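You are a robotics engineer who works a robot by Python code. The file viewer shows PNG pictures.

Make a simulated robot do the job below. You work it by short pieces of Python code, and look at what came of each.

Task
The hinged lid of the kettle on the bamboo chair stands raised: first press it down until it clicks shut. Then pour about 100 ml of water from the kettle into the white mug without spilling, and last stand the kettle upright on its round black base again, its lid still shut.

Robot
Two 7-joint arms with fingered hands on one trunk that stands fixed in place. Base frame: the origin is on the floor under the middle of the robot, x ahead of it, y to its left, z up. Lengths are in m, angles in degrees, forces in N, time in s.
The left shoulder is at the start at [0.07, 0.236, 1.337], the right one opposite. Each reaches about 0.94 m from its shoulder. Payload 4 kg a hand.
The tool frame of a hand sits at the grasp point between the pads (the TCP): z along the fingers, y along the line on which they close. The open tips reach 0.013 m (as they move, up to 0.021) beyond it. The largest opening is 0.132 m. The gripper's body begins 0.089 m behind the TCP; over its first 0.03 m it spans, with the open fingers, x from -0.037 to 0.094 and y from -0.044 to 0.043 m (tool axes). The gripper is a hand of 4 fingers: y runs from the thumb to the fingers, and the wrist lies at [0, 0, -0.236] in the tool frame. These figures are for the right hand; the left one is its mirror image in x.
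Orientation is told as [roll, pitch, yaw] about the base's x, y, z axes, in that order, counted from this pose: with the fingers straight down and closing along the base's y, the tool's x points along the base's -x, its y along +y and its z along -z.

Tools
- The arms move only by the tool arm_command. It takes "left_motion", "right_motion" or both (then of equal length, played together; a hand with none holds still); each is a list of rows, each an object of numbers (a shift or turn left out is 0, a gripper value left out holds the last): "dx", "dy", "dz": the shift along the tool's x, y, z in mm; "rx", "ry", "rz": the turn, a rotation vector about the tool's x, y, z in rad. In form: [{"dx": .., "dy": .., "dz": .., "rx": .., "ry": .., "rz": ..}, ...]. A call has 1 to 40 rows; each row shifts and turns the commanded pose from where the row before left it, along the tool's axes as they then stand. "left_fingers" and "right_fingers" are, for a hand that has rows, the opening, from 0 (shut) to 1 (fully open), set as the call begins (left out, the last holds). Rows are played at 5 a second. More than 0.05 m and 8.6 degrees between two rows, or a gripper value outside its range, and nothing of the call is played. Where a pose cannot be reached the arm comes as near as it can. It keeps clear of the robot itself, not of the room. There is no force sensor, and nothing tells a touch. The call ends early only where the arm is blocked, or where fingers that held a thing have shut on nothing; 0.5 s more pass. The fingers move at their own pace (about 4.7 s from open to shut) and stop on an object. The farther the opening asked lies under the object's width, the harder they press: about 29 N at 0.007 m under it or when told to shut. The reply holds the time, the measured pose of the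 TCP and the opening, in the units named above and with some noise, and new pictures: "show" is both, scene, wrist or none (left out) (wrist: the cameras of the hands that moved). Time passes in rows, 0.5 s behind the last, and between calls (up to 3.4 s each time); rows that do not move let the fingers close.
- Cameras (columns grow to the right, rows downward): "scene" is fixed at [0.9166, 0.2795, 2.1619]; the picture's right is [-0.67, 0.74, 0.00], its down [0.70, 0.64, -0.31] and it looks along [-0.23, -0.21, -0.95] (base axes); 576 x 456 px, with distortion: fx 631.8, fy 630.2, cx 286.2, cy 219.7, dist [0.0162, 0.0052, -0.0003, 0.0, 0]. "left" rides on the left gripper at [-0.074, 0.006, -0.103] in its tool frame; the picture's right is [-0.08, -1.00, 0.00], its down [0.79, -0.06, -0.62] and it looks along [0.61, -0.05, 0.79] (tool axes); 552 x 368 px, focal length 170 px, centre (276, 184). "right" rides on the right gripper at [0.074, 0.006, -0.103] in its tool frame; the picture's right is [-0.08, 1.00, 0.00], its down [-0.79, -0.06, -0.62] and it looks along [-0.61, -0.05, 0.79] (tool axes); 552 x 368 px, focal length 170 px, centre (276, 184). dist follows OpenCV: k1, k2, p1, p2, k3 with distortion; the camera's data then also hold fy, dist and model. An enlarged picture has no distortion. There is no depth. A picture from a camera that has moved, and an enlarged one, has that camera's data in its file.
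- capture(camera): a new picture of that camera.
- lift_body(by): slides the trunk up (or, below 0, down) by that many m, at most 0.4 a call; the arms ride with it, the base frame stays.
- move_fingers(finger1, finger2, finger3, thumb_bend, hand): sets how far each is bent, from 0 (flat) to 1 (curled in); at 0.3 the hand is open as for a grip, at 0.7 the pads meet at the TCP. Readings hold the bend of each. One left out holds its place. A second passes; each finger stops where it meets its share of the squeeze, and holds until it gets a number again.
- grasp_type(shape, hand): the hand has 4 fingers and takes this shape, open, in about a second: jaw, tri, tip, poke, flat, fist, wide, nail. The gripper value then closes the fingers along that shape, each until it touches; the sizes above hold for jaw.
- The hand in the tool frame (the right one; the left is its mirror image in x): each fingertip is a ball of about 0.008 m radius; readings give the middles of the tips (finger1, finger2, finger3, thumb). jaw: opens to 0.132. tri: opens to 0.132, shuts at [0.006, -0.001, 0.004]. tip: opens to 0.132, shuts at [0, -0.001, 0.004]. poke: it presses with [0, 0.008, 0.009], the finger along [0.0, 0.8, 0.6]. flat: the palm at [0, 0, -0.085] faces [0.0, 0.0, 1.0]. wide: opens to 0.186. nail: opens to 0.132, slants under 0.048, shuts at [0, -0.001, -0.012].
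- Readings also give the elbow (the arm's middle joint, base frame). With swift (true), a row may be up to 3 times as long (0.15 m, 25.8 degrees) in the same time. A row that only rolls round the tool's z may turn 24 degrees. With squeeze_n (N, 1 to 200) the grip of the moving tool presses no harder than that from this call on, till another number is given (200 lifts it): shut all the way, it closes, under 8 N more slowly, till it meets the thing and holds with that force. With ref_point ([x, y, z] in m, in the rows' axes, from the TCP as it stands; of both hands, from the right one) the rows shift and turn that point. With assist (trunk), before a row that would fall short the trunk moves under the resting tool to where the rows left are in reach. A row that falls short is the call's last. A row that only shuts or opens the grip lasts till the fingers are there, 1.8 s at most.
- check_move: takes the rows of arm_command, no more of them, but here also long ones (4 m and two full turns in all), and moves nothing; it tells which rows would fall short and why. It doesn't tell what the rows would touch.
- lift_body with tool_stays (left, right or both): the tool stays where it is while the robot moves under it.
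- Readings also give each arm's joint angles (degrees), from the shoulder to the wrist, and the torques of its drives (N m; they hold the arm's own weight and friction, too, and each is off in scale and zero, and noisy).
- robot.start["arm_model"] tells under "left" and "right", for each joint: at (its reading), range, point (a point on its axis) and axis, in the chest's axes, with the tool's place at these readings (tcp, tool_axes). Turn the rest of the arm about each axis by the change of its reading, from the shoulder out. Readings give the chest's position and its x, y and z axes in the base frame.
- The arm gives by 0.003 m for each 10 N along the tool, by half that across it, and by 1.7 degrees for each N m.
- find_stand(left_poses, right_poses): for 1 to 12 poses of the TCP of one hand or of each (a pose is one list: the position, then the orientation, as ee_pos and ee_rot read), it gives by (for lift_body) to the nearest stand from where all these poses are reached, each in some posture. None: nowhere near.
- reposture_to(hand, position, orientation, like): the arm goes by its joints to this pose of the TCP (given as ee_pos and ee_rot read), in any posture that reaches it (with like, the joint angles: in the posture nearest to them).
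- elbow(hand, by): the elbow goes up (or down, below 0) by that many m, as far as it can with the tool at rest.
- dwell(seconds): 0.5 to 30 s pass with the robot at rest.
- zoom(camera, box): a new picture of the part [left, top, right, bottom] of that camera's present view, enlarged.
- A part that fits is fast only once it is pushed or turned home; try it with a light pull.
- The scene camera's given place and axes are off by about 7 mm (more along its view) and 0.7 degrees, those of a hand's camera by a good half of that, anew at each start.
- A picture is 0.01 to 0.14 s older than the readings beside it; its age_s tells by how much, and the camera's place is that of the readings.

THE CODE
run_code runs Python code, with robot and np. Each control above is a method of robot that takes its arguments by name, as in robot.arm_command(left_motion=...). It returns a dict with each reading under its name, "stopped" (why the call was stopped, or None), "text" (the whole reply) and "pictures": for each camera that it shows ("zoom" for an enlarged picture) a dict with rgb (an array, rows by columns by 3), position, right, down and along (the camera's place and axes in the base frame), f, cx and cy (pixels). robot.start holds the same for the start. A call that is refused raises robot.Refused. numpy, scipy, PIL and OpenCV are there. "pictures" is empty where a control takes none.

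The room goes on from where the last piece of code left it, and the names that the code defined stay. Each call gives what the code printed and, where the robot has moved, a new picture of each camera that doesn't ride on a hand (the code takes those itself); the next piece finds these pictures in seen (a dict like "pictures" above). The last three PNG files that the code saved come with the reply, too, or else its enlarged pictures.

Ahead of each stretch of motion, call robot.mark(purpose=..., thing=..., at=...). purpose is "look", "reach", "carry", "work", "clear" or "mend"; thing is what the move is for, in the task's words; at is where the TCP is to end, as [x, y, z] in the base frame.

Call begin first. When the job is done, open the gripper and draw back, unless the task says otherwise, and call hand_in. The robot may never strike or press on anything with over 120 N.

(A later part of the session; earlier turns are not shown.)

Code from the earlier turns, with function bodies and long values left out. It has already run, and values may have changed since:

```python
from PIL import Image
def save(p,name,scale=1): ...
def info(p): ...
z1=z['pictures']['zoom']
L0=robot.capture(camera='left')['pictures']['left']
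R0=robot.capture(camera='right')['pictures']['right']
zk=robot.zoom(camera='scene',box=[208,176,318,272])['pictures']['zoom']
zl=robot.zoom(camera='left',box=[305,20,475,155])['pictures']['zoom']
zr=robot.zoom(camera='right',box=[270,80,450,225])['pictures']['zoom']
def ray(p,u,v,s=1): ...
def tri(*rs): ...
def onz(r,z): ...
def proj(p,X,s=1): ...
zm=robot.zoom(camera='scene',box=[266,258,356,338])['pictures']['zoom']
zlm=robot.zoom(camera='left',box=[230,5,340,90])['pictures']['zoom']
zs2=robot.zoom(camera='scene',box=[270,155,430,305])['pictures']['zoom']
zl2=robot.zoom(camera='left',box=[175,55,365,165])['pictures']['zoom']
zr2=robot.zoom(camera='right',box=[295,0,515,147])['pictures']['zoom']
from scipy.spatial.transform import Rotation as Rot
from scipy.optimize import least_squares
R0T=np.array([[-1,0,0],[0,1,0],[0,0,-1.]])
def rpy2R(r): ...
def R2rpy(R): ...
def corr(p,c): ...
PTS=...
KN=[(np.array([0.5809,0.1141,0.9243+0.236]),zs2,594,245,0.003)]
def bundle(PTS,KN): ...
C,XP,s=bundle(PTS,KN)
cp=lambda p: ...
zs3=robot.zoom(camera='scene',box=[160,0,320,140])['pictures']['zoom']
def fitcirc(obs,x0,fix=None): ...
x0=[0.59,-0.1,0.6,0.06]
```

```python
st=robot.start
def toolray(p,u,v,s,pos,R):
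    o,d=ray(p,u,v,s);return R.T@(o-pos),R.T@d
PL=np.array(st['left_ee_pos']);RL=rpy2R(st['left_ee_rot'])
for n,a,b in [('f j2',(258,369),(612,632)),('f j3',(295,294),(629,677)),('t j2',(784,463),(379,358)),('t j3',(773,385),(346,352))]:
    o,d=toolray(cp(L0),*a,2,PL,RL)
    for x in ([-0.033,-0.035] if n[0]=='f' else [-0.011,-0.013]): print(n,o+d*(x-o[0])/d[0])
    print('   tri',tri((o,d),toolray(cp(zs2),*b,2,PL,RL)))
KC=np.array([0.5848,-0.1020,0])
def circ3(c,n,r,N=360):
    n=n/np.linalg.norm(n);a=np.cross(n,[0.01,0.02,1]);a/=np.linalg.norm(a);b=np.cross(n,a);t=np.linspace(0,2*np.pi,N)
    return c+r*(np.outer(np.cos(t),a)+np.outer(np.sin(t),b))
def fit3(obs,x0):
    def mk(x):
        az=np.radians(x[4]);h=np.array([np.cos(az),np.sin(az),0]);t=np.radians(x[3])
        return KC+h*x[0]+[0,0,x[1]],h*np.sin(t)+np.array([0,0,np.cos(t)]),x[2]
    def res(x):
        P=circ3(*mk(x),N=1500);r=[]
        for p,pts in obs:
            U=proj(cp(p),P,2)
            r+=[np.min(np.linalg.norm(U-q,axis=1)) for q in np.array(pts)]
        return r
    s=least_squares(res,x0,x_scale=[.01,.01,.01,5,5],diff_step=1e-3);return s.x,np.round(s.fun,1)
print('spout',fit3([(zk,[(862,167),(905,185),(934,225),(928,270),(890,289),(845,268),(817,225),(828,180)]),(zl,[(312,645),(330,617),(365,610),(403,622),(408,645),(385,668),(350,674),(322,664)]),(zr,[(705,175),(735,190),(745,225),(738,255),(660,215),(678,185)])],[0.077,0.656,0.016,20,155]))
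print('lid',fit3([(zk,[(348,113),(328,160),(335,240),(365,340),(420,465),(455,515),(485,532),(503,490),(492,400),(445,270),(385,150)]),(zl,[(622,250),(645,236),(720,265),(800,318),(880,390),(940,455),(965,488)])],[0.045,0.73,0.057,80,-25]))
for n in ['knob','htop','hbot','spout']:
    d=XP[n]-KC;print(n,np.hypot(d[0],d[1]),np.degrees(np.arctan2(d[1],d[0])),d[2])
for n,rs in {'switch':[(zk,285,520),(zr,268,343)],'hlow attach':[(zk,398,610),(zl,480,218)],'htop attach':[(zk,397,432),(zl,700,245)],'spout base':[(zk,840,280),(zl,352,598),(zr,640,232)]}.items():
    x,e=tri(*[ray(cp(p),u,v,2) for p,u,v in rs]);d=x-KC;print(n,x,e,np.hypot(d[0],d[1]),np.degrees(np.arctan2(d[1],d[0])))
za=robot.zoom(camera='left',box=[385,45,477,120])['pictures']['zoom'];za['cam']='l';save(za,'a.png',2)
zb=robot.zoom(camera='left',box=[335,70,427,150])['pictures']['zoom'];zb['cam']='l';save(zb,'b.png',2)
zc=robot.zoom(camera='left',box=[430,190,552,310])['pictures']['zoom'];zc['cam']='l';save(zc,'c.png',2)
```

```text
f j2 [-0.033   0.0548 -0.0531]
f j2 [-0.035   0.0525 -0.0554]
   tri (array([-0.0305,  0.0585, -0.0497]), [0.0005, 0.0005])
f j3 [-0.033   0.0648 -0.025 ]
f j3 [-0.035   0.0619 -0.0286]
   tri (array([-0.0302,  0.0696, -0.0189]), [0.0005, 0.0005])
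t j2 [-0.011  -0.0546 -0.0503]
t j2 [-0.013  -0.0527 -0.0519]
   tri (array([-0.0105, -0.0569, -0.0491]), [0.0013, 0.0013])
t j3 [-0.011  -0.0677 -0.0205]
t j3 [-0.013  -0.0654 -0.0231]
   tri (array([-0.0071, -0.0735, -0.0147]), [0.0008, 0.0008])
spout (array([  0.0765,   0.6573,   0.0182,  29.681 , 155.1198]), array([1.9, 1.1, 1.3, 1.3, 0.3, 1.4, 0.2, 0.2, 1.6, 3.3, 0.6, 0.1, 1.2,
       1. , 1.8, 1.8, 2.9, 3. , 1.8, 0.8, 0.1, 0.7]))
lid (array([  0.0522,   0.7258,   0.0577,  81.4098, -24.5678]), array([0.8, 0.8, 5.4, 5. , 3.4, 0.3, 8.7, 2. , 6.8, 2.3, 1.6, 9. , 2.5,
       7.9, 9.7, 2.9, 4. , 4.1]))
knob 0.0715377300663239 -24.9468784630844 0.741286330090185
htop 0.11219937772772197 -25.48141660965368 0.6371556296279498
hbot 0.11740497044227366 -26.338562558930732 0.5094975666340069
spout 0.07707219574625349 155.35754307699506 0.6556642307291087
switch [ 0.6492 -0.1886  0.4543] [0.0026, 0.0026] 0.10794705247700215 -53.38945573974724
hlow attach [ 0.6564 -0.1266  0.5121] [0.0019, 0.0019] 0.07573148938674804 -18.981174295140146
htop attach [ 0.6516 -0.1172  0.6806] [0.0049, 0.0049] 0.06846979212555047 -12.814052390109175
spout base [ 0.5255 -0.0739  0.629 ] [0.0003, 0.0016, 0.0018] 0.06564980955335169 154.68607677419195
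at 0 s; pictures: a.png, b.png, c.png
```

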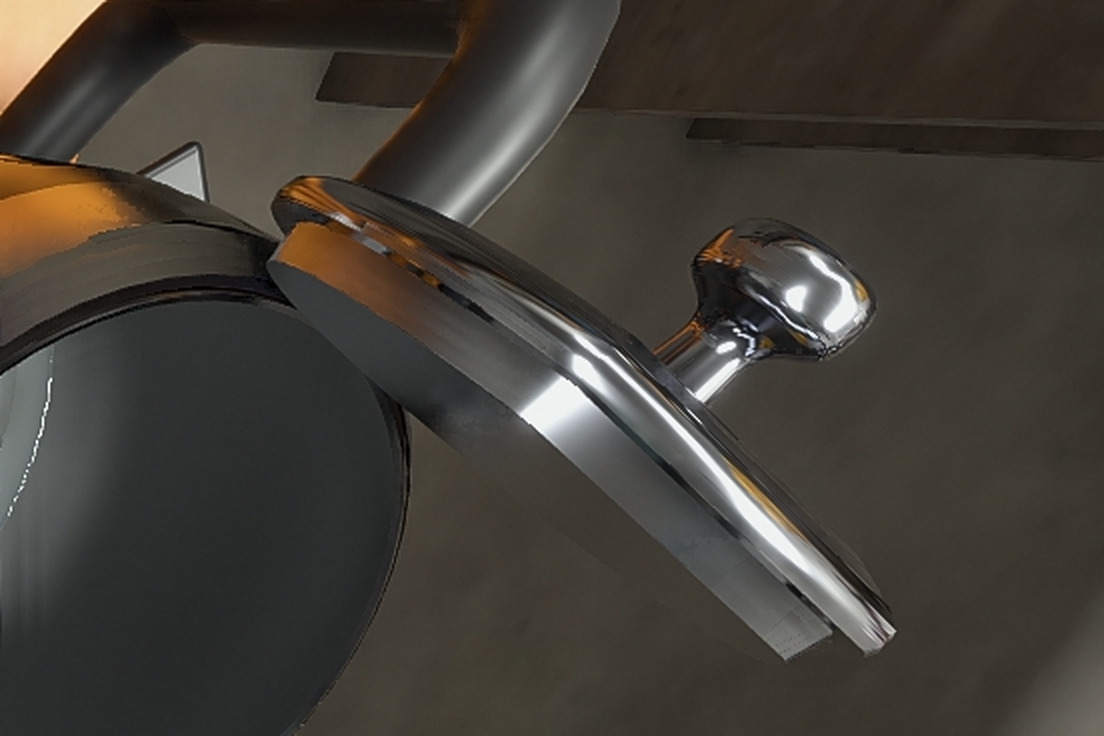

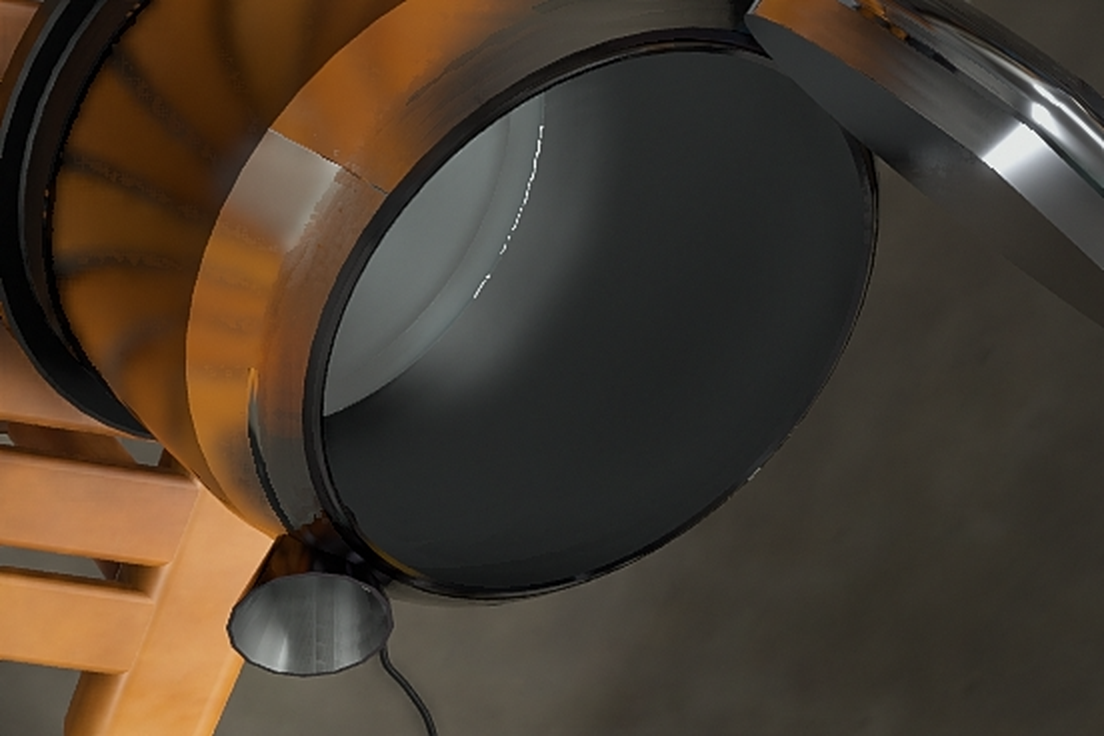

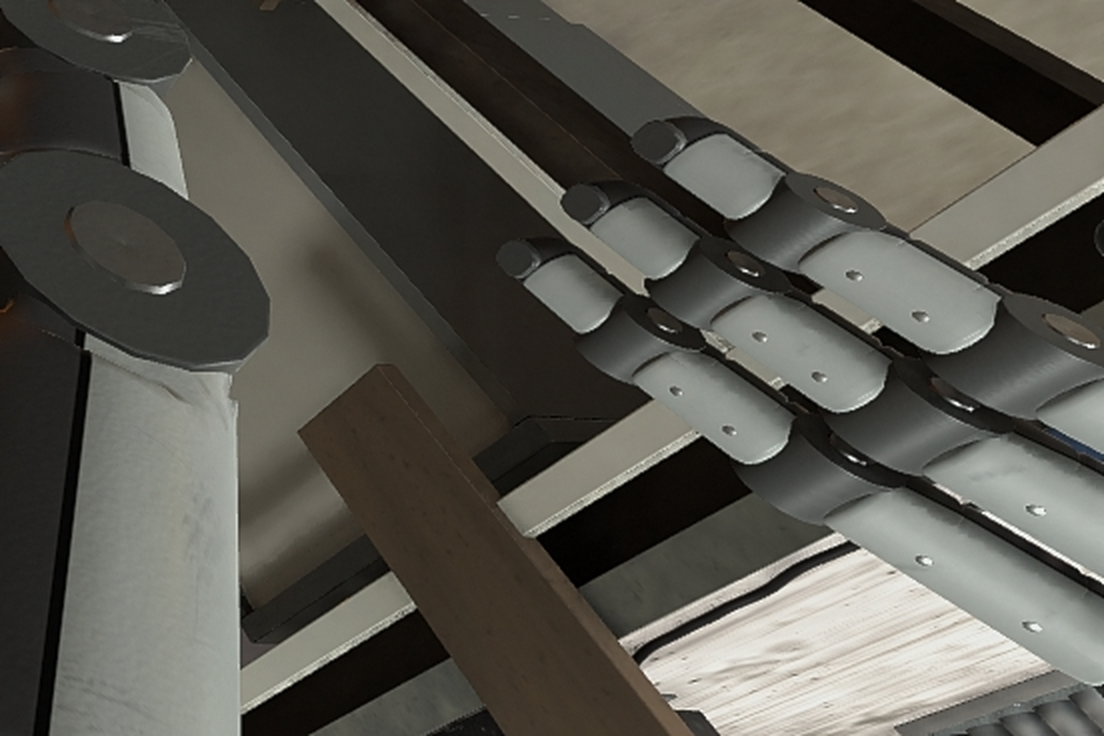

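```python
zt=robot.zoom(camera='scene',box=[0,0,300,300])['pictures']['zoom'];zt['cam']='s';save(zt,'a.png',2)
zrt=robot.zoom(camera='right',box=[0,90,270,290])['pictures']['zoom'];zrt['cam']='r';save(zrt,'b.png',2)
x,e=tri(ray(cp(zk),350,118,2),ray(cp(zl),958,492,2));print('lid edge',x,e)
print('kettle floor',fitcirc([(zk,[(500,345),(550,320),(610,311),(680,315)]),(zb,[(507,130),(495,200),(460,275),(400,345),(340,383)])],[0.585,-0.103,0.47,0.07],{0:0.5845,1:-0.1035}))
AM=robot.start['arm_model']
def fk(hand,q,chest):
    m=AM[hand];R=np.eye(3);t=np.zeros(3);pts=[]
    for i in range(7):
        p=np.array(m['point'][i]);a=np.array(m['axis'][i]);a=a/np.linalg.norm(a)
        pts.append(R@p+t)
        Ri=Rot.from_rotvec(a*np.radians(q[i]-m['at'][i])).as_matrix()
        t=t+R@(p-Ri@p);R=R@Ri
    CA=np.array(st['chest axes']).T
    f=lambda v:CA@v+chest
    return f(R@np.array(m['tcp'])+t),CA@R@np.array(m['tool_axes']).T,np.array([f(v) for v in pts])
def ik(hand,P,R,q0,chest):
    m=AM[hand];lo,hi=np.array(m['range']).T;q0=np.clip(q0,lo+.1,hi-.1)
    def res(q):
        p,Rq,_=fk(hand,q,chest)
        return np.r_[(p-P)*1000,np.degrees(Rot.from_matrix(Rq@R.T).as_rotvec())*3,(q-q0)*0.01,((q-(lo+hi)/2)/((hi-lo)/2))**3*0.5]
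    s=least_squares(res,q0,bounds=(lo,hi));return s.x,np.linalg.norm(s.fun[:6])
CH=np.array(st['chest position'])
for h in('left','right'):print(fk(h,st[h+'_joint angles'],CH)[0])
def hv(a): return np.array([np.cos(np.radians(a)),np.sin(np.radians(a)),0])
Z=np.array([0,0,1.])
AZ=-25.0;H=hv(AZ);A=hv(AZ+90)
def Rleft(al,az=AZ):
    a=np.radians(al);h=hv(az);z=-Z*np.cos(a)+h*np.sin(a);y=h*np.cos(a)+Z*np.sin(a);return np.stack([np.cross(y,z),y,z],1)
def Rright(az,tilt=0):
    R=np.stack([Z,hv(az),hv(az+90)],1);return R@Rot.from_rotvec([0,0,-np.radians(tilt)]).as_matrix()
print(Rright(AZ,70)[:,0])
for dz in (-0.3,-0.36):
  q=st['right_joint angles'];ch=CH+[0,0,dz]
  for n,P,R in [('pre',KC-A*0.18+Z*0.565,Rright(AZ)),('grasp',KC-A*0.015+Z*0.565,Rright(AZ)),('lift',KC-A*0.015+Z*0.65,Rright(AZ)),('mid',np.array([0.68,-0.04,0.66]),Rright(-50,30)),('pour',np.array([0.69,0.0,0.60]),Rright(-60,72))]:
    q,e=ik('right',P,R,q,ch);print(dz,n,q.round(0),round(e,2),fk('right',q,ch)[2][3])
```

```text
lid edge [ 0.6087 -0.1643  0.7578] [0.0002, 0.0002]
kettle floor (array([ 0.5845, -0.1035,  0.4712,  0.0695]), np.float64(0.93))
[0.577  0.1146 0.9257]
[ 0.4661 -0.275   0.8598]
[-0.8517  0.3971  0.342 ]
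-0.3 pre [ 17.  41. -28.  49. -67.  58.  79.] 0.0 [ 0.1781 -0.4523  0.7859]
-0.3 grasp [ 20.  27. -26.  54. -55.  41.  89.] 0.0 [ 0.2054 -0.3796  0.7495]
-0.3 lift [ 13.  31. -16.  77. -52.  31. 104.] 0.0 [ 0.166  -0.4051  0.7476]
-0.3 mid [ 12.  16. -22.  82. -20.   9.  77.] 0.0 [ 0.1699 -0.3185  0.7131]
-0.3 pour [ 15.  11. -38.  70.   5.  12.  37.] 0.0 [ 0.184  -0.2811  0.7104]
-0.36 pre [  6.  42.  -9.  68. -67.  47.  90.] 0.0 [ 0.1292 -0.4648  0.7208]
-0.36 grasp [ 14.  28. -16.  71. -56.  32.  98.] 0.0 [ 0.174  -0.3921  0.683 ]
-0.36 lift [ 11.  31. -10.  88. -53.  25. 112.] 0.0 [ 0.1563 -0.4112  0.6882]
-0.36 mid [ 12.  17. -20.  91. -22.   1.  81.] 0.0 [ 0.1695 -0.3262  0.6551]
-0.36 pour [ 14.  13. -36.  82.   4.   3.  37.] 0.0 [ 0.1776 -0.2979  0.651 ]
at 0 s; pictures: a.png, b.png
```

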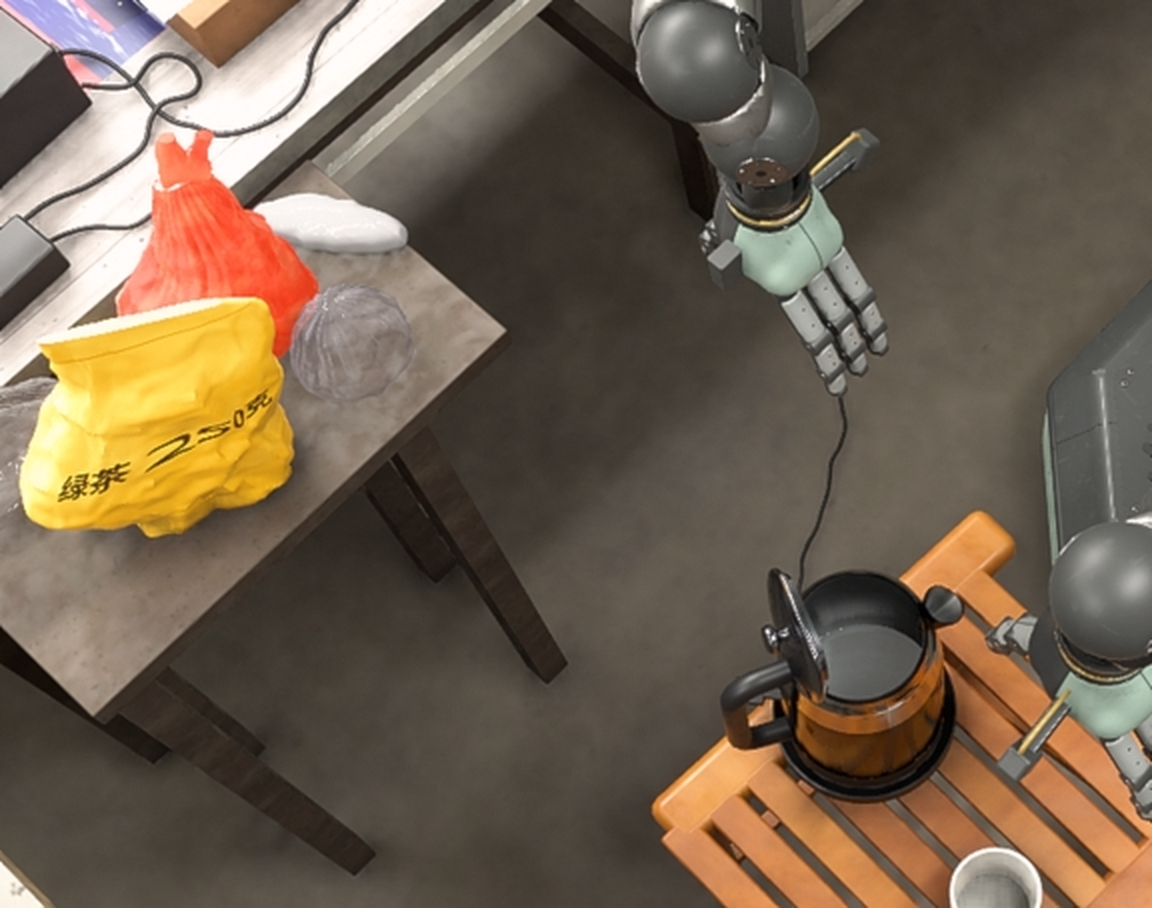

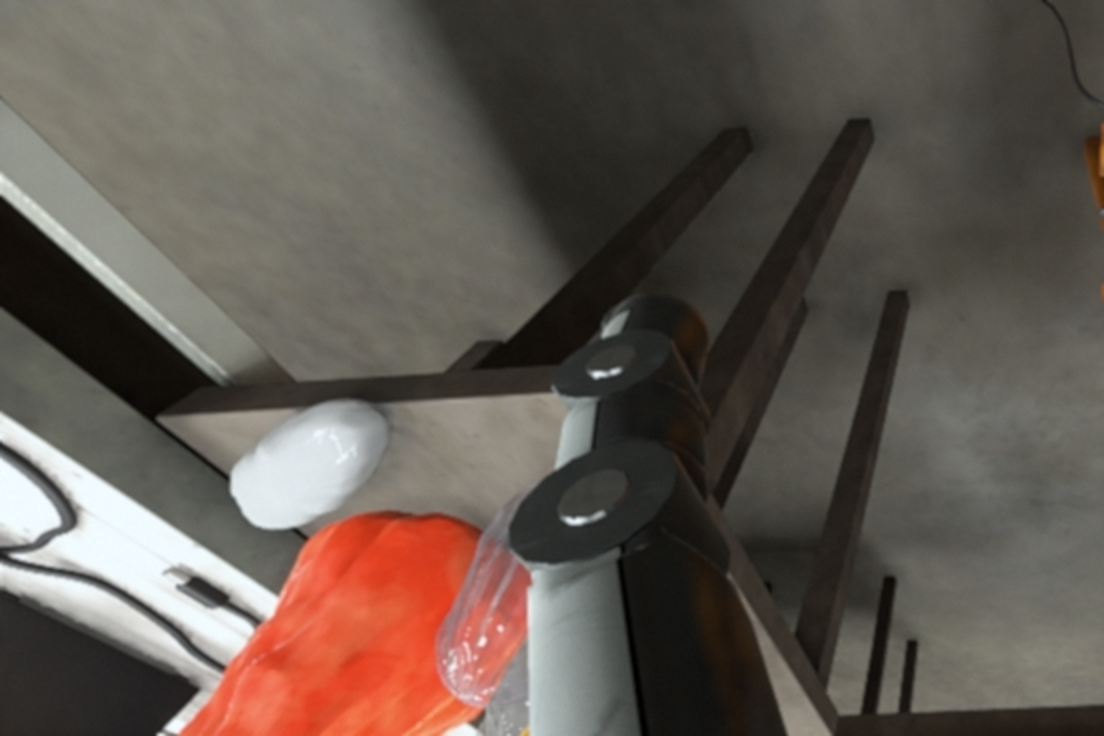

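```python
x,e=tri(ray(cp(zt),309,160,2),ray(cp(zrt),157,415,2));print('table corner',x,e)
print('near corner',onz(ray(cp(zt),507,330,2),x[2]),onz(ray(cp(zt),97,715,2),x[2]))
print('desk leg foot',onz(ray(cp(zt),700,212,2),0))
for zz in (0.7,0.8):print('desk edge',onz(ray(cp(zt),440,10,2),zz),onz(ray(cp(zt),230,190,2),zz))
from scipy.spatial.transform import Slerp
from scipy.interpolate import CubicSpline,PchipInterpolator
CMD={h:(np.array(st[h+'_ee_pos']),rpy2R([0,0,0])) for h in('left','right')}
def rows_of(start,poses):
    p,R=start;out=[]
    for P,Q in poses:
        d=R.T@(P-p)*1000;r=Rot.from_matrix(R.T@Q).as_rotvec()
        out.append(dict(zip(('dx','dy','dz','rx','ry','rz'),map(float,np.r_[d,r]))));p,R=P,Q
    return out
def ease(n,k=0.3):
    t=(np.arange(n)+0.5)/n;v=np.sin(np.pi/2*np.clip(np.minimum(t,1-t)/k,0,1));return np.cumsum(v)/v.sum()
def path(start,end,n,ctrl=(),k=0.3):
    cps=[start[0],*ctrl,end[0]];rv=Rot.from_matrix(start[1].T@end[1]).as_rotvec();out=[]
    for s in ease(n,k):
        c=np.array(cps,float)
        while len(c)>1:c=c[:-1]*(1-s)+c[1:]*s
        out.append((c[0],start[1]@Rot.from_rotvec(rv*s).as_matrix()))
    return out
def mx(rows): return max(np.linalg.norm([r['dx'],r['dy'],r['dz']]) for r in rows),max(np.degrees(np.linalg.norm([r['rx'],r['ry'],r['rz']])) for r in rows)
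def check(left=None,right=None):
    kw={}
    for h,ps in(('left',left),('right',right)):
        if ps: kw[h+'_motion']=rows_of(CMD[h],ps);print(h,mx(kw[h+'_motion']))
    print(robot.check_move(**kw)['text'])
LOG=[]
def rep(r,h):
    p=np.array(r[h+'_ee_pos']);R=rpy2R(r[h+'_ee_rot'])
    print(h,'t',r['time'],'pos',p,'err mm',((p-CMD[h][0])*1000).round(1),'rot err',np.degrees(Rot.from_matrix(CMD[h][1].T@R).as_rotvec()).round(2),'gap',r[h+'_finger_gap'],'bend',r[h+'_bend'])
    print('  q',r[h+'_joint angles'],'tau',r[h+'_joint torques'],'chest',r['chest position'],'stopped',r['stopped'])
def go(left=None,right=None,quiet=False,**kw):
    global last
    for h,ps in(('left',left),('right',right)):
        if ps: kw[h+'_motion']=rows_of(CMD[h],ps)
    r=robot.arm_command(**kw);last=r;LOG.append(r)
    for h,ps in(('left',left),('right',right)):
        if ps:
            CMD[h]=ps[-1]
            if not quiet or r['stopped']: rep(r,h)
    return r
TIP=np.array([0,0.074,0.005])
def ltip(r,z,al):
    R=Rleft(al);return (KC+H*r+Z*z-R@TIP,R)
HG=np.array([0.060,0.670])
def lidpt(phi,s=0.098,n=0.016):
    a=np.radians(phi);return HG+s*np.array([-np.cos(a),np.sin(a)])+n*np.array([np.sin(a),np.cos(a)])
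print([lidpt(a) for a in (90,80,45,0)])
preL=ltip(0.085,0.815,10)
preR=(KC-A*0.18+Z*0.865,Rright(AZ))
pl=path(CMD['left'],preL,20,ctrl=[preL[0]+[0,0.03,0.09]])
pr=path(CMD['right'],preR,20)
q=st['left_joint angles']
for ps in [preL]+[ltip(*lidpt(a),al) for a,al in((80,8),(45,3),(0,-3))]:
    q,e=ik('left',*ps,q,CH);print(ps[0],q.round(0),round(e,2))
check(left=pl,right=pr)
check(left=pl+[ltip(*lidpt(a),al) for a,al in((80,8),(45,3),(0,-3))])
```

```text
table corner [ 0.5965 -0.7357  0.7211] [0.0015, 0.0015]
near corner [ 0.5949 -0.4914  0.7211] [ 1.0459 -0.489   0.7211]
desk leg foot [ 0.1482 -0.814   0.    ]
desk edge [ 0.4063 -0.7793  0.7   ] [ 0.6573 -0.7811  0.7   ]
desk edge [ 0.4414 -0.7068  0.8   ] [ 0.6752 -0.7085  0.8   ]
[array([0.076, 0.768]), array([0.0587, 0.7693]), array([0.002 , 0.7506]), array([-0.038,  0.686])]
[ 0.595  -0.1068  0.8071] [ 36. -15. -32.  51. -29. -77.  39.] 0.01
[ 0.571  -0.0956  0.7639] [ 34. -13. -35.  48. -31. -73.  42.] 0.0
[ 0.5194 -0.0715  0.7517] [ 27. -11. -32.  58. -37. -81.  45.] 0.0
[ 0.4836 -0.0548  0.6949] [ 27. -10. -35.  48. -36. -77.  45.] 0.0
left (np.float64(20.53118102443896), np.float64(7.360666222289219))
right (np.float64(2.5488664523442606), np.float64(8.641782663580681))
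left hand would fall short: row 9, 11, 12, 13, 14, 15, 16, 17, 18, 19 (row 9: the arm would meet the robot's body; short by 0.009 m and 4.0 degrees; another posture of the arm reaches the last pose; with assist the robot looks for a place from which the rows are in reach)
left fingertips at the last pose, as now bent (base frame): [[0.65, -0.159, 0.815], [0.66, -0.138, 0.815], [0.67, -0.117, 0.815], [0.526, -0.075, 0.79]]
right fingertips at the last pose, as now bent (base frame): [[0.575, -0.29, 0.889], [0.575, -0.29, 0.866], [0.575, -0.29, 0.843], [0.439, -0.228, 0.866]]
left (np.float64(69.23389886030695), np.float64(7.360666222289219))
left hand would fall short: row 9, 10, 11, 12, 13, 14, 15, 16, 17, 18, 19, 20, 21, 22, 23 (row 9: the arm would meet the robot's body; short by 0.009 m and 4.0 degrees; another posture of the arm reaches the last pose; with assist the robot looks for a place from which the rows are in reach)
left fingertips at the last pose, as now bent (base frame): [[0.539, -0.107, 0.686], [0.548, -0.086, 0.686], [0.558, -0.065, 0.686], [0.413, -0.022, 0.695]]
at 0 s; pictures: scene
```

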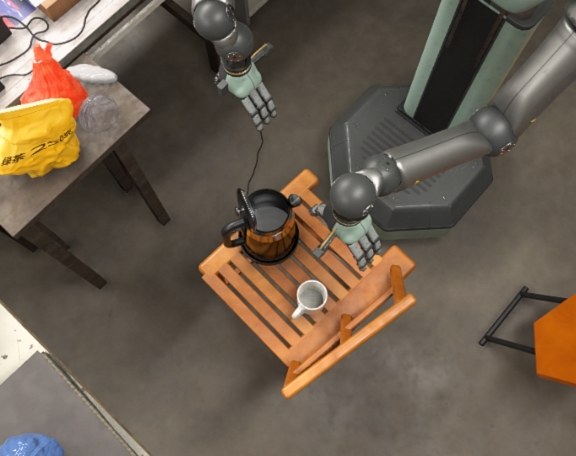

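```python
def chk(left=None,right=None):
    kw={}
    for h,ps in(('left',left),('right',right)):
        if ps: kw[h+'_motion']=rows_of(CMD[h],ps)
    r=robot.check_move(**kw)
    return ' | '.join(l for l in r['text'].split('\n') if 'fingertips' not in l)
print('transl',chk(left=path(CMD['left'],(preL[0],CMD['left'][1]),20)))
print('rot',chk(left=path(CMD['left'],(CMD['left'][0],preL[1]),20)))
q=st['left_joint angles']
for i,ps in enumerate(pl):
    q,e=ik('left',*ps,q,CH)
    if i in(6,8,10,14):print(i+1,ps[0],q.round(0),fk('left',q,CH)[2][3:6])
print(fk('right',st['right_joint angles'],CH)[2][3:6])
print('right',chk(right=pr))
```

```text
transl left hand would fall short: row 11, 12, 13, 14, 15, 16, 17, 18, 19 (row 11: the arm would meet the robot's body; short by 0.008 m and 0.0 degrees; the last pose is in reach with the trunk moved by -0.25 m; with assist the robot looks for a place from which the rows are in reach)
rot every row is in reach
7 [0.5883 0.0117 0.9015] [  30.   -9.  -28.   78.   13. -106.   70.] [[0.263  0.1656 1.0546]
 [0.5027 0.0287 1.1118]
 [0.5739 0.0079 1.1375]]
9 [ 0.5905 -0.0218  0.8886] [  30.  -12.  -29.   74.   10. -102.   61.] [[ 0.2628  0.1497  1.059 ]
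 [ 0.4999  0.0035  1.1025]
 [ 0.57   -0.0244  1.1241]]
11 [ 0.5923 -0.05    0.8736] [ 30. -14. -30.  69.   5. -97.  53.] [[ 0.2623  0.1372  1.0628]
 [ 0.4986 -0.0139  1.0916]
 [ 0.5662 -0.05    1.1086]]
15 [ 0.5945 -0.0906  0.8376] [ 32. -16. -29.  60. -13. -87.  42.] [[ 0.2685  0.127   1.0712]
 [ 0.5058 -0.0252  1.0654]
 [ 0.56   -0.0816  1.0713]]
[[ 0.2797 -0.4832  1.2086]
 [ 0.4865 -0.2957  1.1688]
 [ 0.4653 -0.2748  1.0961]]
right every row is in reach
at 0 s; pictures: scene
```

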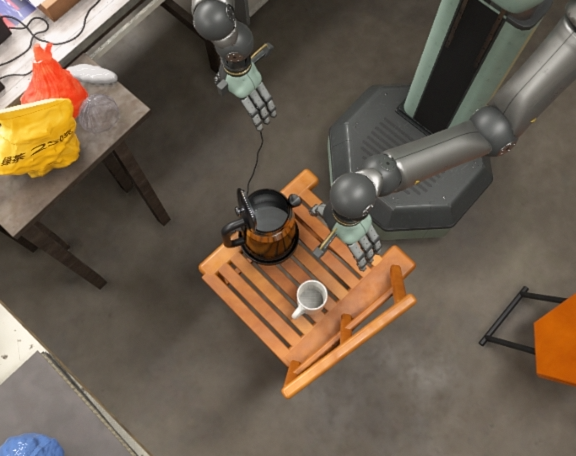

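```python
R0_=rpy2R([0,0,0])
print('right toward left',chk(right=path(CMD['right'],(np.array([0.52,-0.11,0.88]),R0_),16,k=0.01)))
print('left low',chk(left=path(CMD['left'],(np.array([0.58,0.11,0.7]),R0_),8,k=0.01)+path((np.array([0.58,0.11,0.7]),R0_),(np.array([0.58,-0.09,0.7]),R0_),20,k=0.01)))
def ik2(hand,P,R,q0,chest,j2):
    m=AM[hand];lo,hi=np.array(m['range']).T;q0=np.clip(q0,lo+.1,hi-.1)
    def res(q):
        p,Rq,_=fk(hand,q,chest)
        return np.r_[(p-P)*1000,np.degrees(Rot.from_matrix(Rq@R.T).as_rotvec())*3,(q[1]-j2)*0.1]
    s=least_squares(res,q0,bounds=(lo,hi));return s.x,np.linalg.norm(s.fun[:6])
MUG=np.array([0.6438,0.1083,0.0])
def viewpose(az=160,d=0.2,z=0.83,al=25,haz=AZ):
    R=Rleft(al,haz);cam=MUG+hv(az)*d+Z*z;return (cam-R@np.array([-0.074,0.006,-0.103]),R)
VW=viewpose()
for dz in (0,-0.3):
 for j2 in (-5,5,20):
  q=st['left_joint angles'];print(dz,j2)
  for ps in [CMD['left'],preL]+[ltip(*lidpt(a),al) for a,al in((45,3),(0,-3))]+[VW]:
    q,e=ik2('left',*ps,q,CH+[0,0,dz],j2);print('   ',ps[0],q.round(0),round(e,2),fk('left',q,CH+[0,0,dz])[2][3])
```

```text
right toward left every row is in reach
left low left hand would fall short: row 21, 24, 25, 26, 27, 28 (row 21: the arm would meet the robot's body; short by 0.008 m and 0.0 degrees; the last pose is in reach with the trunk moved by -0.1 m; with assist the robot looks for a place from which the rows are in reach)
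0 -5
    [0.5809 0.1141 0.9243] [  27.   -5.  -14.   87.    4. -114.  101.] 0.0 [0.2518 0.1977 1.0415]
    [ 0.595  -0.1068  0.8071] [ 52. -12. -53.  37. -59. -55.  79.] 0.03 [0.3455 0.1389 1.1457]
    [ 0.5194 -0.0715  0.7517] [ 52.  -7. -72.  44. -69. -41. 101.] 0.01 [0.3441 0.166  1.1323]
    [ 0.4836 -0.0548  0.6949] [ 38.  -9. -49.  38. -57. -62.  73.] 0.02 [0.2942 0.1564 1.0814]
    [0.5217 0.2277 0.7341] [ -2.  -5.  16.  91. -31. -66. -11.] 0.0 [0.087  0.214  0.9891]
0 5
    [0.5809 0.1141 0.9243] [  28.   -2.  -21.   87.   20. -115.   91.] 0.06 [0.2595 0.215  1.0445]
    [ 0.595  -0.1068  0.8071] [ 52. -12. -53.  37. -59. -55.  80.] 0.07 [0.3456 0.139  1.1457]
    [ 0.5194 -0.0715  0.7517] [ 52.  -7. -72.  44. -69. -41. 101.] 0.05 [0.3442 0.1661 1.1323]
    [ 0.4836 -0.0548  0.6949] [ 38.  -9. -49.  38. -57. -62.  73.] 0.06 [0.2943 0.1565 1.0814]
    [0.5217 0.2277 0.7341] [ -2.   5.   8.  90. -40. -61.   8.] 0.0 [0.0882 0.2701 0.9903]
0 20
    [0.5809 0.1141 0.9243] [  28.   -1.  -21.   87.   21. -115.   91.] 0.19 [0.2597 0.2156 1.0446]
    [ 0.595  -0.1068  0.8071] [ 52. -12. -53.  37. -59. -55.  80.] 0.14 [0.3457 0.1391 1.1458]
    [ 0.5194 -0.0715  0.7517] [ 52.  -7. -73.  44. -69. -41. 101.] 0.13 [0.3442 0.1663 1.1323]
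    [ 0.4836 -0.0548  0.6949] [ 38.  -9. -49.  38. -57. -62.  73.] 0.12 [0.2944 0.1566 1.0815]
    [0.5217 0.2277 0.7341] [  0.  20.  -7.  90. -44. -52.  31.] 0.0 [0.1042 0.3506 1.0094]
-0.3 -5
    [0.5809 0.1141 0.9243] [  34.   -8.  -11.  117.   -0. -115.  103.] 124.29 [0.2869 0.184  0.7683]
    [ 0.595  -0.1068  0.8071] [  44.  -23.  -26.   81.    2. -115.    7.] 16.58 [0.3073 0.0872 0.8283]
    [ 0.5194 -0.0715  0.7517] [  26.  -16.  -31.  100.    0. -115.   10.] 44.0 [0.2372 0.1234 0.7519]
    [ 0.4836 -0.0548  0.6949] [  19.  -13.  -32.  102.    0. -115.   10.] 44.59 [0.2029 0.1403 0.7286]
    [0.5217 0.2277 0.7341] [  12.  -12.   11.  127.    1. -115.  -37.] 5.25 [0.1712 0.1686 0.7097]
-0.3 5
    [0.5809 0.1141 0.9243] [  34.   -7.  -11.  117.    0. -115.  103.] 124.29 [0.2869 0.1842 0.7683]
    [ 0.595  -0.1068  0.8071] [  44.  -23.  -26.   81.    2. -115.    7.] 16.58 [0.3073 0.0872 0.8283]
    [ 0.5194 -0.0715  0.7517] [  26.  -16.  -31.  100.    0. -115.   10.] 44.0 [0.2373 0.1235 0.7519]
    [ 0.4836 -0.0548  0.6949] [  19.  -13.  -33.  102.    0. -115.   10.] 44.59 [0.203  0.1404 0.7286]
    [0.5217 0.2277 0.7341] [  12.  -11.   10.  127.    3. -115.  -38.] 5.26 [0.1705 0.173  0.7087]
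-0.3 20
    [0.5809 0.1141 0.9243] [  34.   -7.  -11.  117.    0. -115.  103.] 124.29 [0.2869 0.1844 0.7683]
    [ 0.595  -0.1068  0.8071] [  44.  -23.  -26.   81.    2. -115.    7.] 16.58 [0.3073 0.0872 0.8283]
    [ 0.5194 -0.0715  0.7517] [  26.  -16.  -31.  100.    0. -115.   10.] 44.0 [0.2374 0.1237 0.7518]
    [ 0.4836 -0.0548  0.6949] [  19.  -13.  -33.  102.    0. -115.   10.] 44.59 [0.2031 0.1406 0.7286]
    [0.5217 0.2277 0.7341] [  12.  -10.    9.  127.    5. -115.  -38.] 5.32 [0.1696 0.1796 0.7072]
at 0 s; pictures: scene
```

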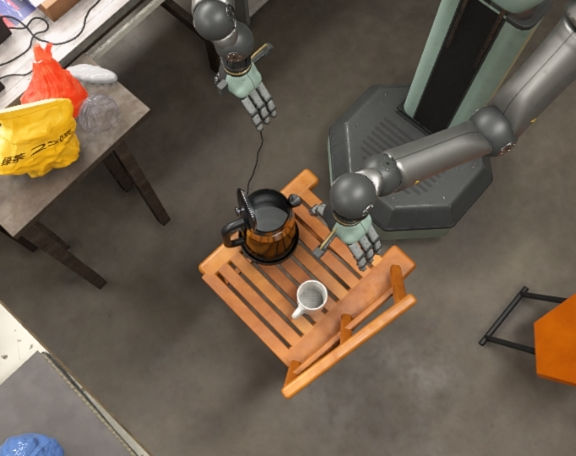

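```python
from PIL import ImageDraw
def overlay(p,curves,name,s=2,raw=False):
    im=Image.fromarray(np.array(p['rgb']).astype(np.uint8));im=im.resize((im.width*s,im.height*s),Image.LANCZOS);d=ImageDraw.Draw(im)
    cols=['red','lime','cyan','yellow','magenta','blue','white']
    for i,c in enumerate(curves):
        for u,v in proj(p if raw else cp(p),c,s): d.ellipse([u-1.2,v-1.2,u+1.2,v+1.2],fill=cols[i%7])
    im.save(name)
def kc(x): d=x-KC;return np.array([d@H,d@A,d[2]])
print('stem base',kc(tri(ray(cp(zk),408,310,2),ray(cp(za),672,392,2))[0]))
print('stem top',kc(tri(ray(cp(zk),362,327,2),ray(cp(za),725,340,2))[0]))
print('knob',kc(tri(ray(cp(zk),337,335,2),ray(cp(za),785,288,2))[0]))
print('plug',fit3([(za,[(268,268),(300,275),(400,325),(520,415),(650,530),(785,658),(700,625),(600,565),(330,345),(280,295)]),(zk,[(392,132),(415,170),(445,230),(475,300),(503,385),(517,450),(516,490)])],[0.04,0.73,0.054,80,-25]))
def lidc(r,z,R,t): return circ3(KC+H*r+Z*z,H*np.sin(np.radians(t))+Z*np.cos(np.radians(t)),R,90)
cs=[lidc(0.0522,0.7258,0.0577,81.4),lidc(0.0715,0.7413,0.012,81),circ3(KC+Z*0.6662,Z,0.0543,90)]
overlay(zk,cs,'a.png');overlay(zl,cs,'b.png');overlay(zr,cs,'c.png')
```

```text
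stem base [0.0538 0.0035 0.7457]
stem top [ 0.0644 -0.0001  0.7396]
knob [0.0714 0.0003 0.7415]
plug (array([  0.0432,   0.7243,   0.0492,  82.3964, -24.8582]), array([ 0.4,  3. ,  3.1,  1.8, 10.6,  5.8,  1.5,  2.2,  1.2,  1. ,  1.1,
        6.1,  7.4,  5.8,  3.9,  2.1,  1. ]))
at 0 s; pictures: a.png, b.png, c.png
```

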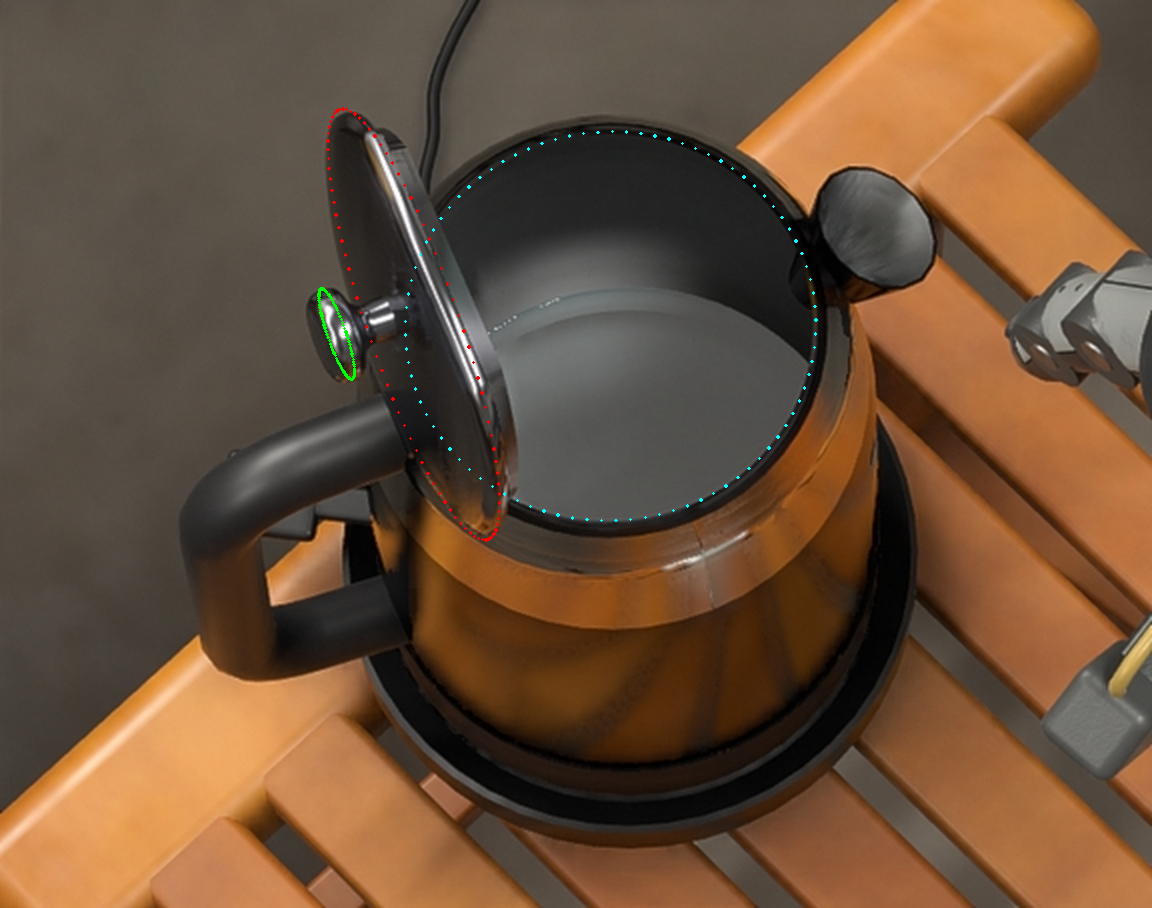

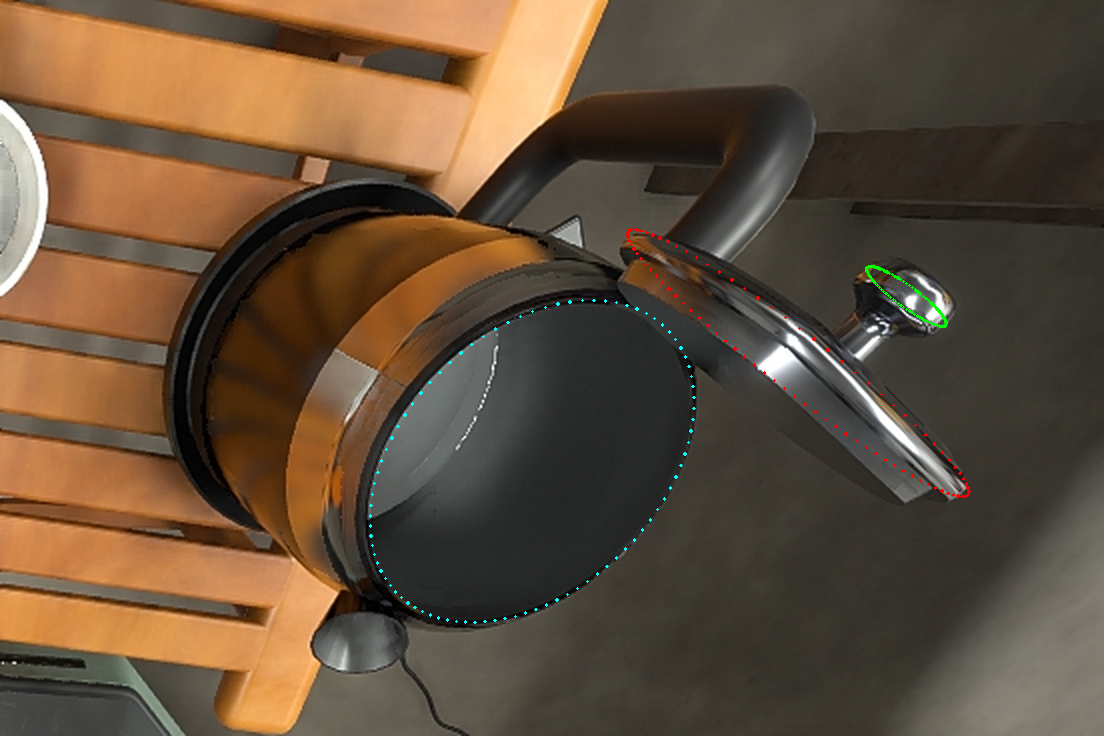

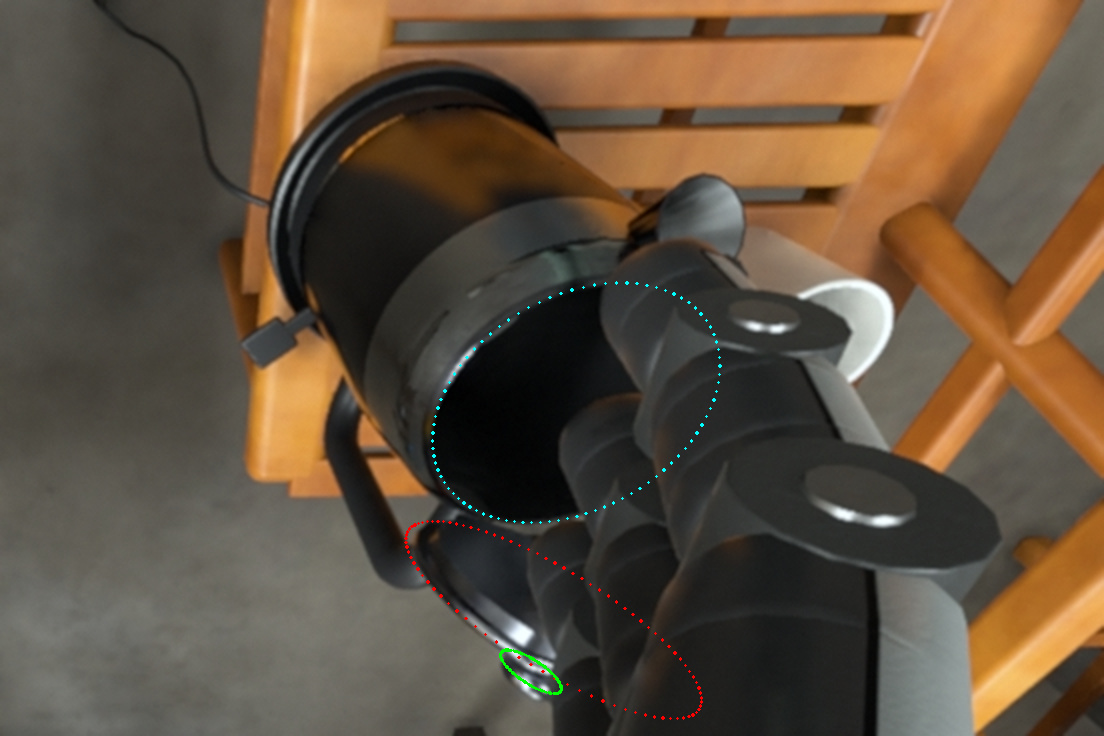

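```python
def Rlid(b,az=AZ):
    a=np.radians(b);y=hv(az);z=hv(az+90)*np.cos(a)-Z*np.sin(a);return np.stack([np.cross(y,z),y,z],1)
F3=np.array([-0.023,0.074,0.005]);BETA=52
def rtip(r,z,b=BETA,back=0):
    R=Rlid(b);return (KC+H*r+Z*z-R@F3-R[:,2]*back,R)
HG=np.array([0.062,0.668])
def lidpt(phi,s=0.103,n=0.017):
    a=np.radians(phi);return HG+s*np.array([-np.cos(a),np.sin(a)])+n*np.array([np.sin(a),np.cos(a)])
preR=rtip(0.075,0.775,back=0.065)
print(preR[0])
pr=path(CMD['right'],preR,24,ctrl=[np.array([0.50,-0.23,0.87])])
print(mx(rows_of(CMD['right'],pr)))
print(chk(right=pr+[rtip(*lidpt(a)) for a in (86,70,45,20,0)]))
DZ=-0.29
CAML=np.array([-0.074,0.006,-0.103])
for az,d,z,pitch,yaw in [(160,0.2,0.85,40,0),(150,0.2,0.86,40,0),(150,0.2,0.86,45,-20),(150,0.2,0.86,50,-30),(140,0.21,0.87,50,-30)]:
    R=rpy2R([0,-pitch,yaw]);cam=MUG+hv(az)*d+Z*z;P=cam-R@CAML
    q,e=ik('left',P,R,st['left_joint angles'],CH+[0,0,DZ]);print(az,d,z,pitch,yaw,P,q.round(0),round(e,2),fk('left',q,CH+[0,0,DZ])[2][3])
    print('   ',chk(left=path(CMD['left'],(P-Z*DZ,R),24)))
```

```text
[ 0.5752 -0.1251  0.8443]
(np.float64(12.100549340993966), np.float64(6.331429371988007))
every row is in reach
160 0.2 0.85 40 0 [0.4654 0.1707 0.7235] [ -1.  31. -30. 142.   9. -92. 122.] 0.01 [0.0904 0.3987 0.7393]
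    every row is in reach
150 0.2 0.86 40 0 [0.4801 0.2023 0.7335] [ -6.  21. -18. 142.  14. -93. 103.] 0.01 [0.0677 0.3484 0.7169]
    every row is in reach
150 0.2 0.86 45 -20 [0.4878 0.1956 0.7348] [ -6. -14.  -2. 140.  45. -94.  21.] 0.02 [0.0692 0.1478 0.7093]
    left hand would fall short: row 19 (row 19: the arm would meet the robot's body; short by 0.008 m and 2.0 degrees; another posture of the arm reaches the last pose; with assist the robot looks for a place from which the rows are in reach)
150 0.2 0.86 50 -30 [0.4947 0.1874 0.7371] [   1.  -22.    7.  137.   59. -103.   -9.] 0.02 [0.1086 0.109  0.7241]
    left hand would fall short: row 15 (row 15: the arm would meet the robot's body; short by 0.008 m and 3.0 degrees; another posture of the arm reaches the last pose; with assist the robot looks for a place from which the rows are in reach)
140 0.21 0.87 50 -30 [0.5071 0.2224 0.7471] [   7.  -20.   15.  134.   55. -108.   -9.] 0.02 [0.1397 0.1231 0.724 ]
    left hand would fall short: row 16 (row 16: the arm would meet the robot's body; short by 0.01 m and 3.0 degrees; another posture of the arm reaches the last pose; with assist the robot looks for a place from which the rows are in reach)
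at 0 s; pictures: scene
```

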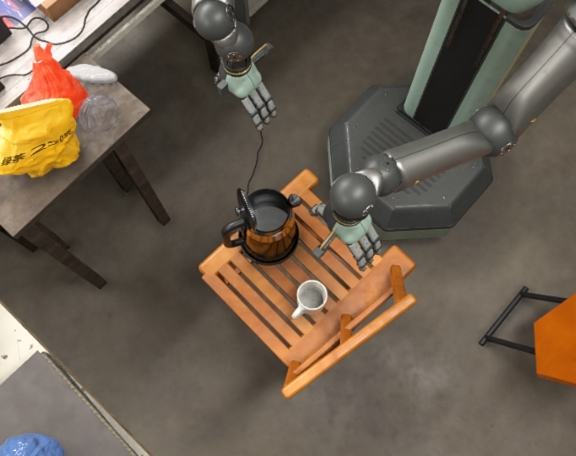

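```python
RLp=rpy2R([0,-36,0]);PLp=MUG+hv(150)*0.18+Z*0.85-RLp@CAML-Z*DZ
pl=path(CMD['left'],(PLp,RLp),19)
pr=path(CMD['right'],preR,19,ctrl=[np.array([0.50,-0.23,0.87])])
print(PLp,mx(rows_of(CMD['right'],pr)))
c=chk(left=pl,right=pr);print(c)
if 'short' not in c:
    robot.mark(purpose='reach',thing='the hinged lid of the kettle',at=preR[0].tolist())
    r=go(left=pl,right=pr)
    def cap(cam):
        p=robot.capture(camera=cam)['pictures'][cam];p['cam']=cam[0];return p
    def zoom(cam,box):
        p=robot.zoom(camera=cam,box=[int(round(b)) for b in box])['pictures']['zoom'];p['cam']=cam[0];return p
    R1=cap('right');L1=cap('left')
    cs=[lidc(0.0522,0.733,0.056,78),lidc(0.0715,0.7413,0.012,78),circ3(KC+Z*0.6662,Z,0.0543,90)]
    overlay(R1,cs,'a.png');save(R1,'b.png',2);save(L1,'c.png',2)
```

```text
[0.4886 0.1923 1.0132] (np.float64(15.177446705094264), np.float64(7.992033593065505))
every row is in reach
left t 4.9 pos [0.4864 0.1919 1.0133] err mm [-2.2 -0.4  0.1] rot err [0.16 0.   0.08] gap 0.1315 bend [0.3, 0.3, 0.3, 0.3]
  q [-1.9, 19.3, -20.3, 138.7, 16.2, -96.9, 101.6] tau [7.26, 2.33, 2.41, 6.69, 0.2, 0.52, -0.12] chest [0.004, -0.0006, 1.3359] stopped None
right t 4.9 pos [ 0.5705 -0.1233  0.8452] err mm [-4.7  1.8  0.9] rot err [-0.01  0.2  -0.24] gap 0.1319 bend [0.3, 0.3, 0.3, 0.3]
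  q [42.1, 44.3, -62.0, 89.2, -47.5, -8.3, 136.7] tau [16.12, 7.53, 6.28, 4.57, 1.06, 0.61, 0.04] chest [0.004, -0.0006, 1.3359] stopped None
at 5 s; pictures: scene, a.png, b.png, c.png
```

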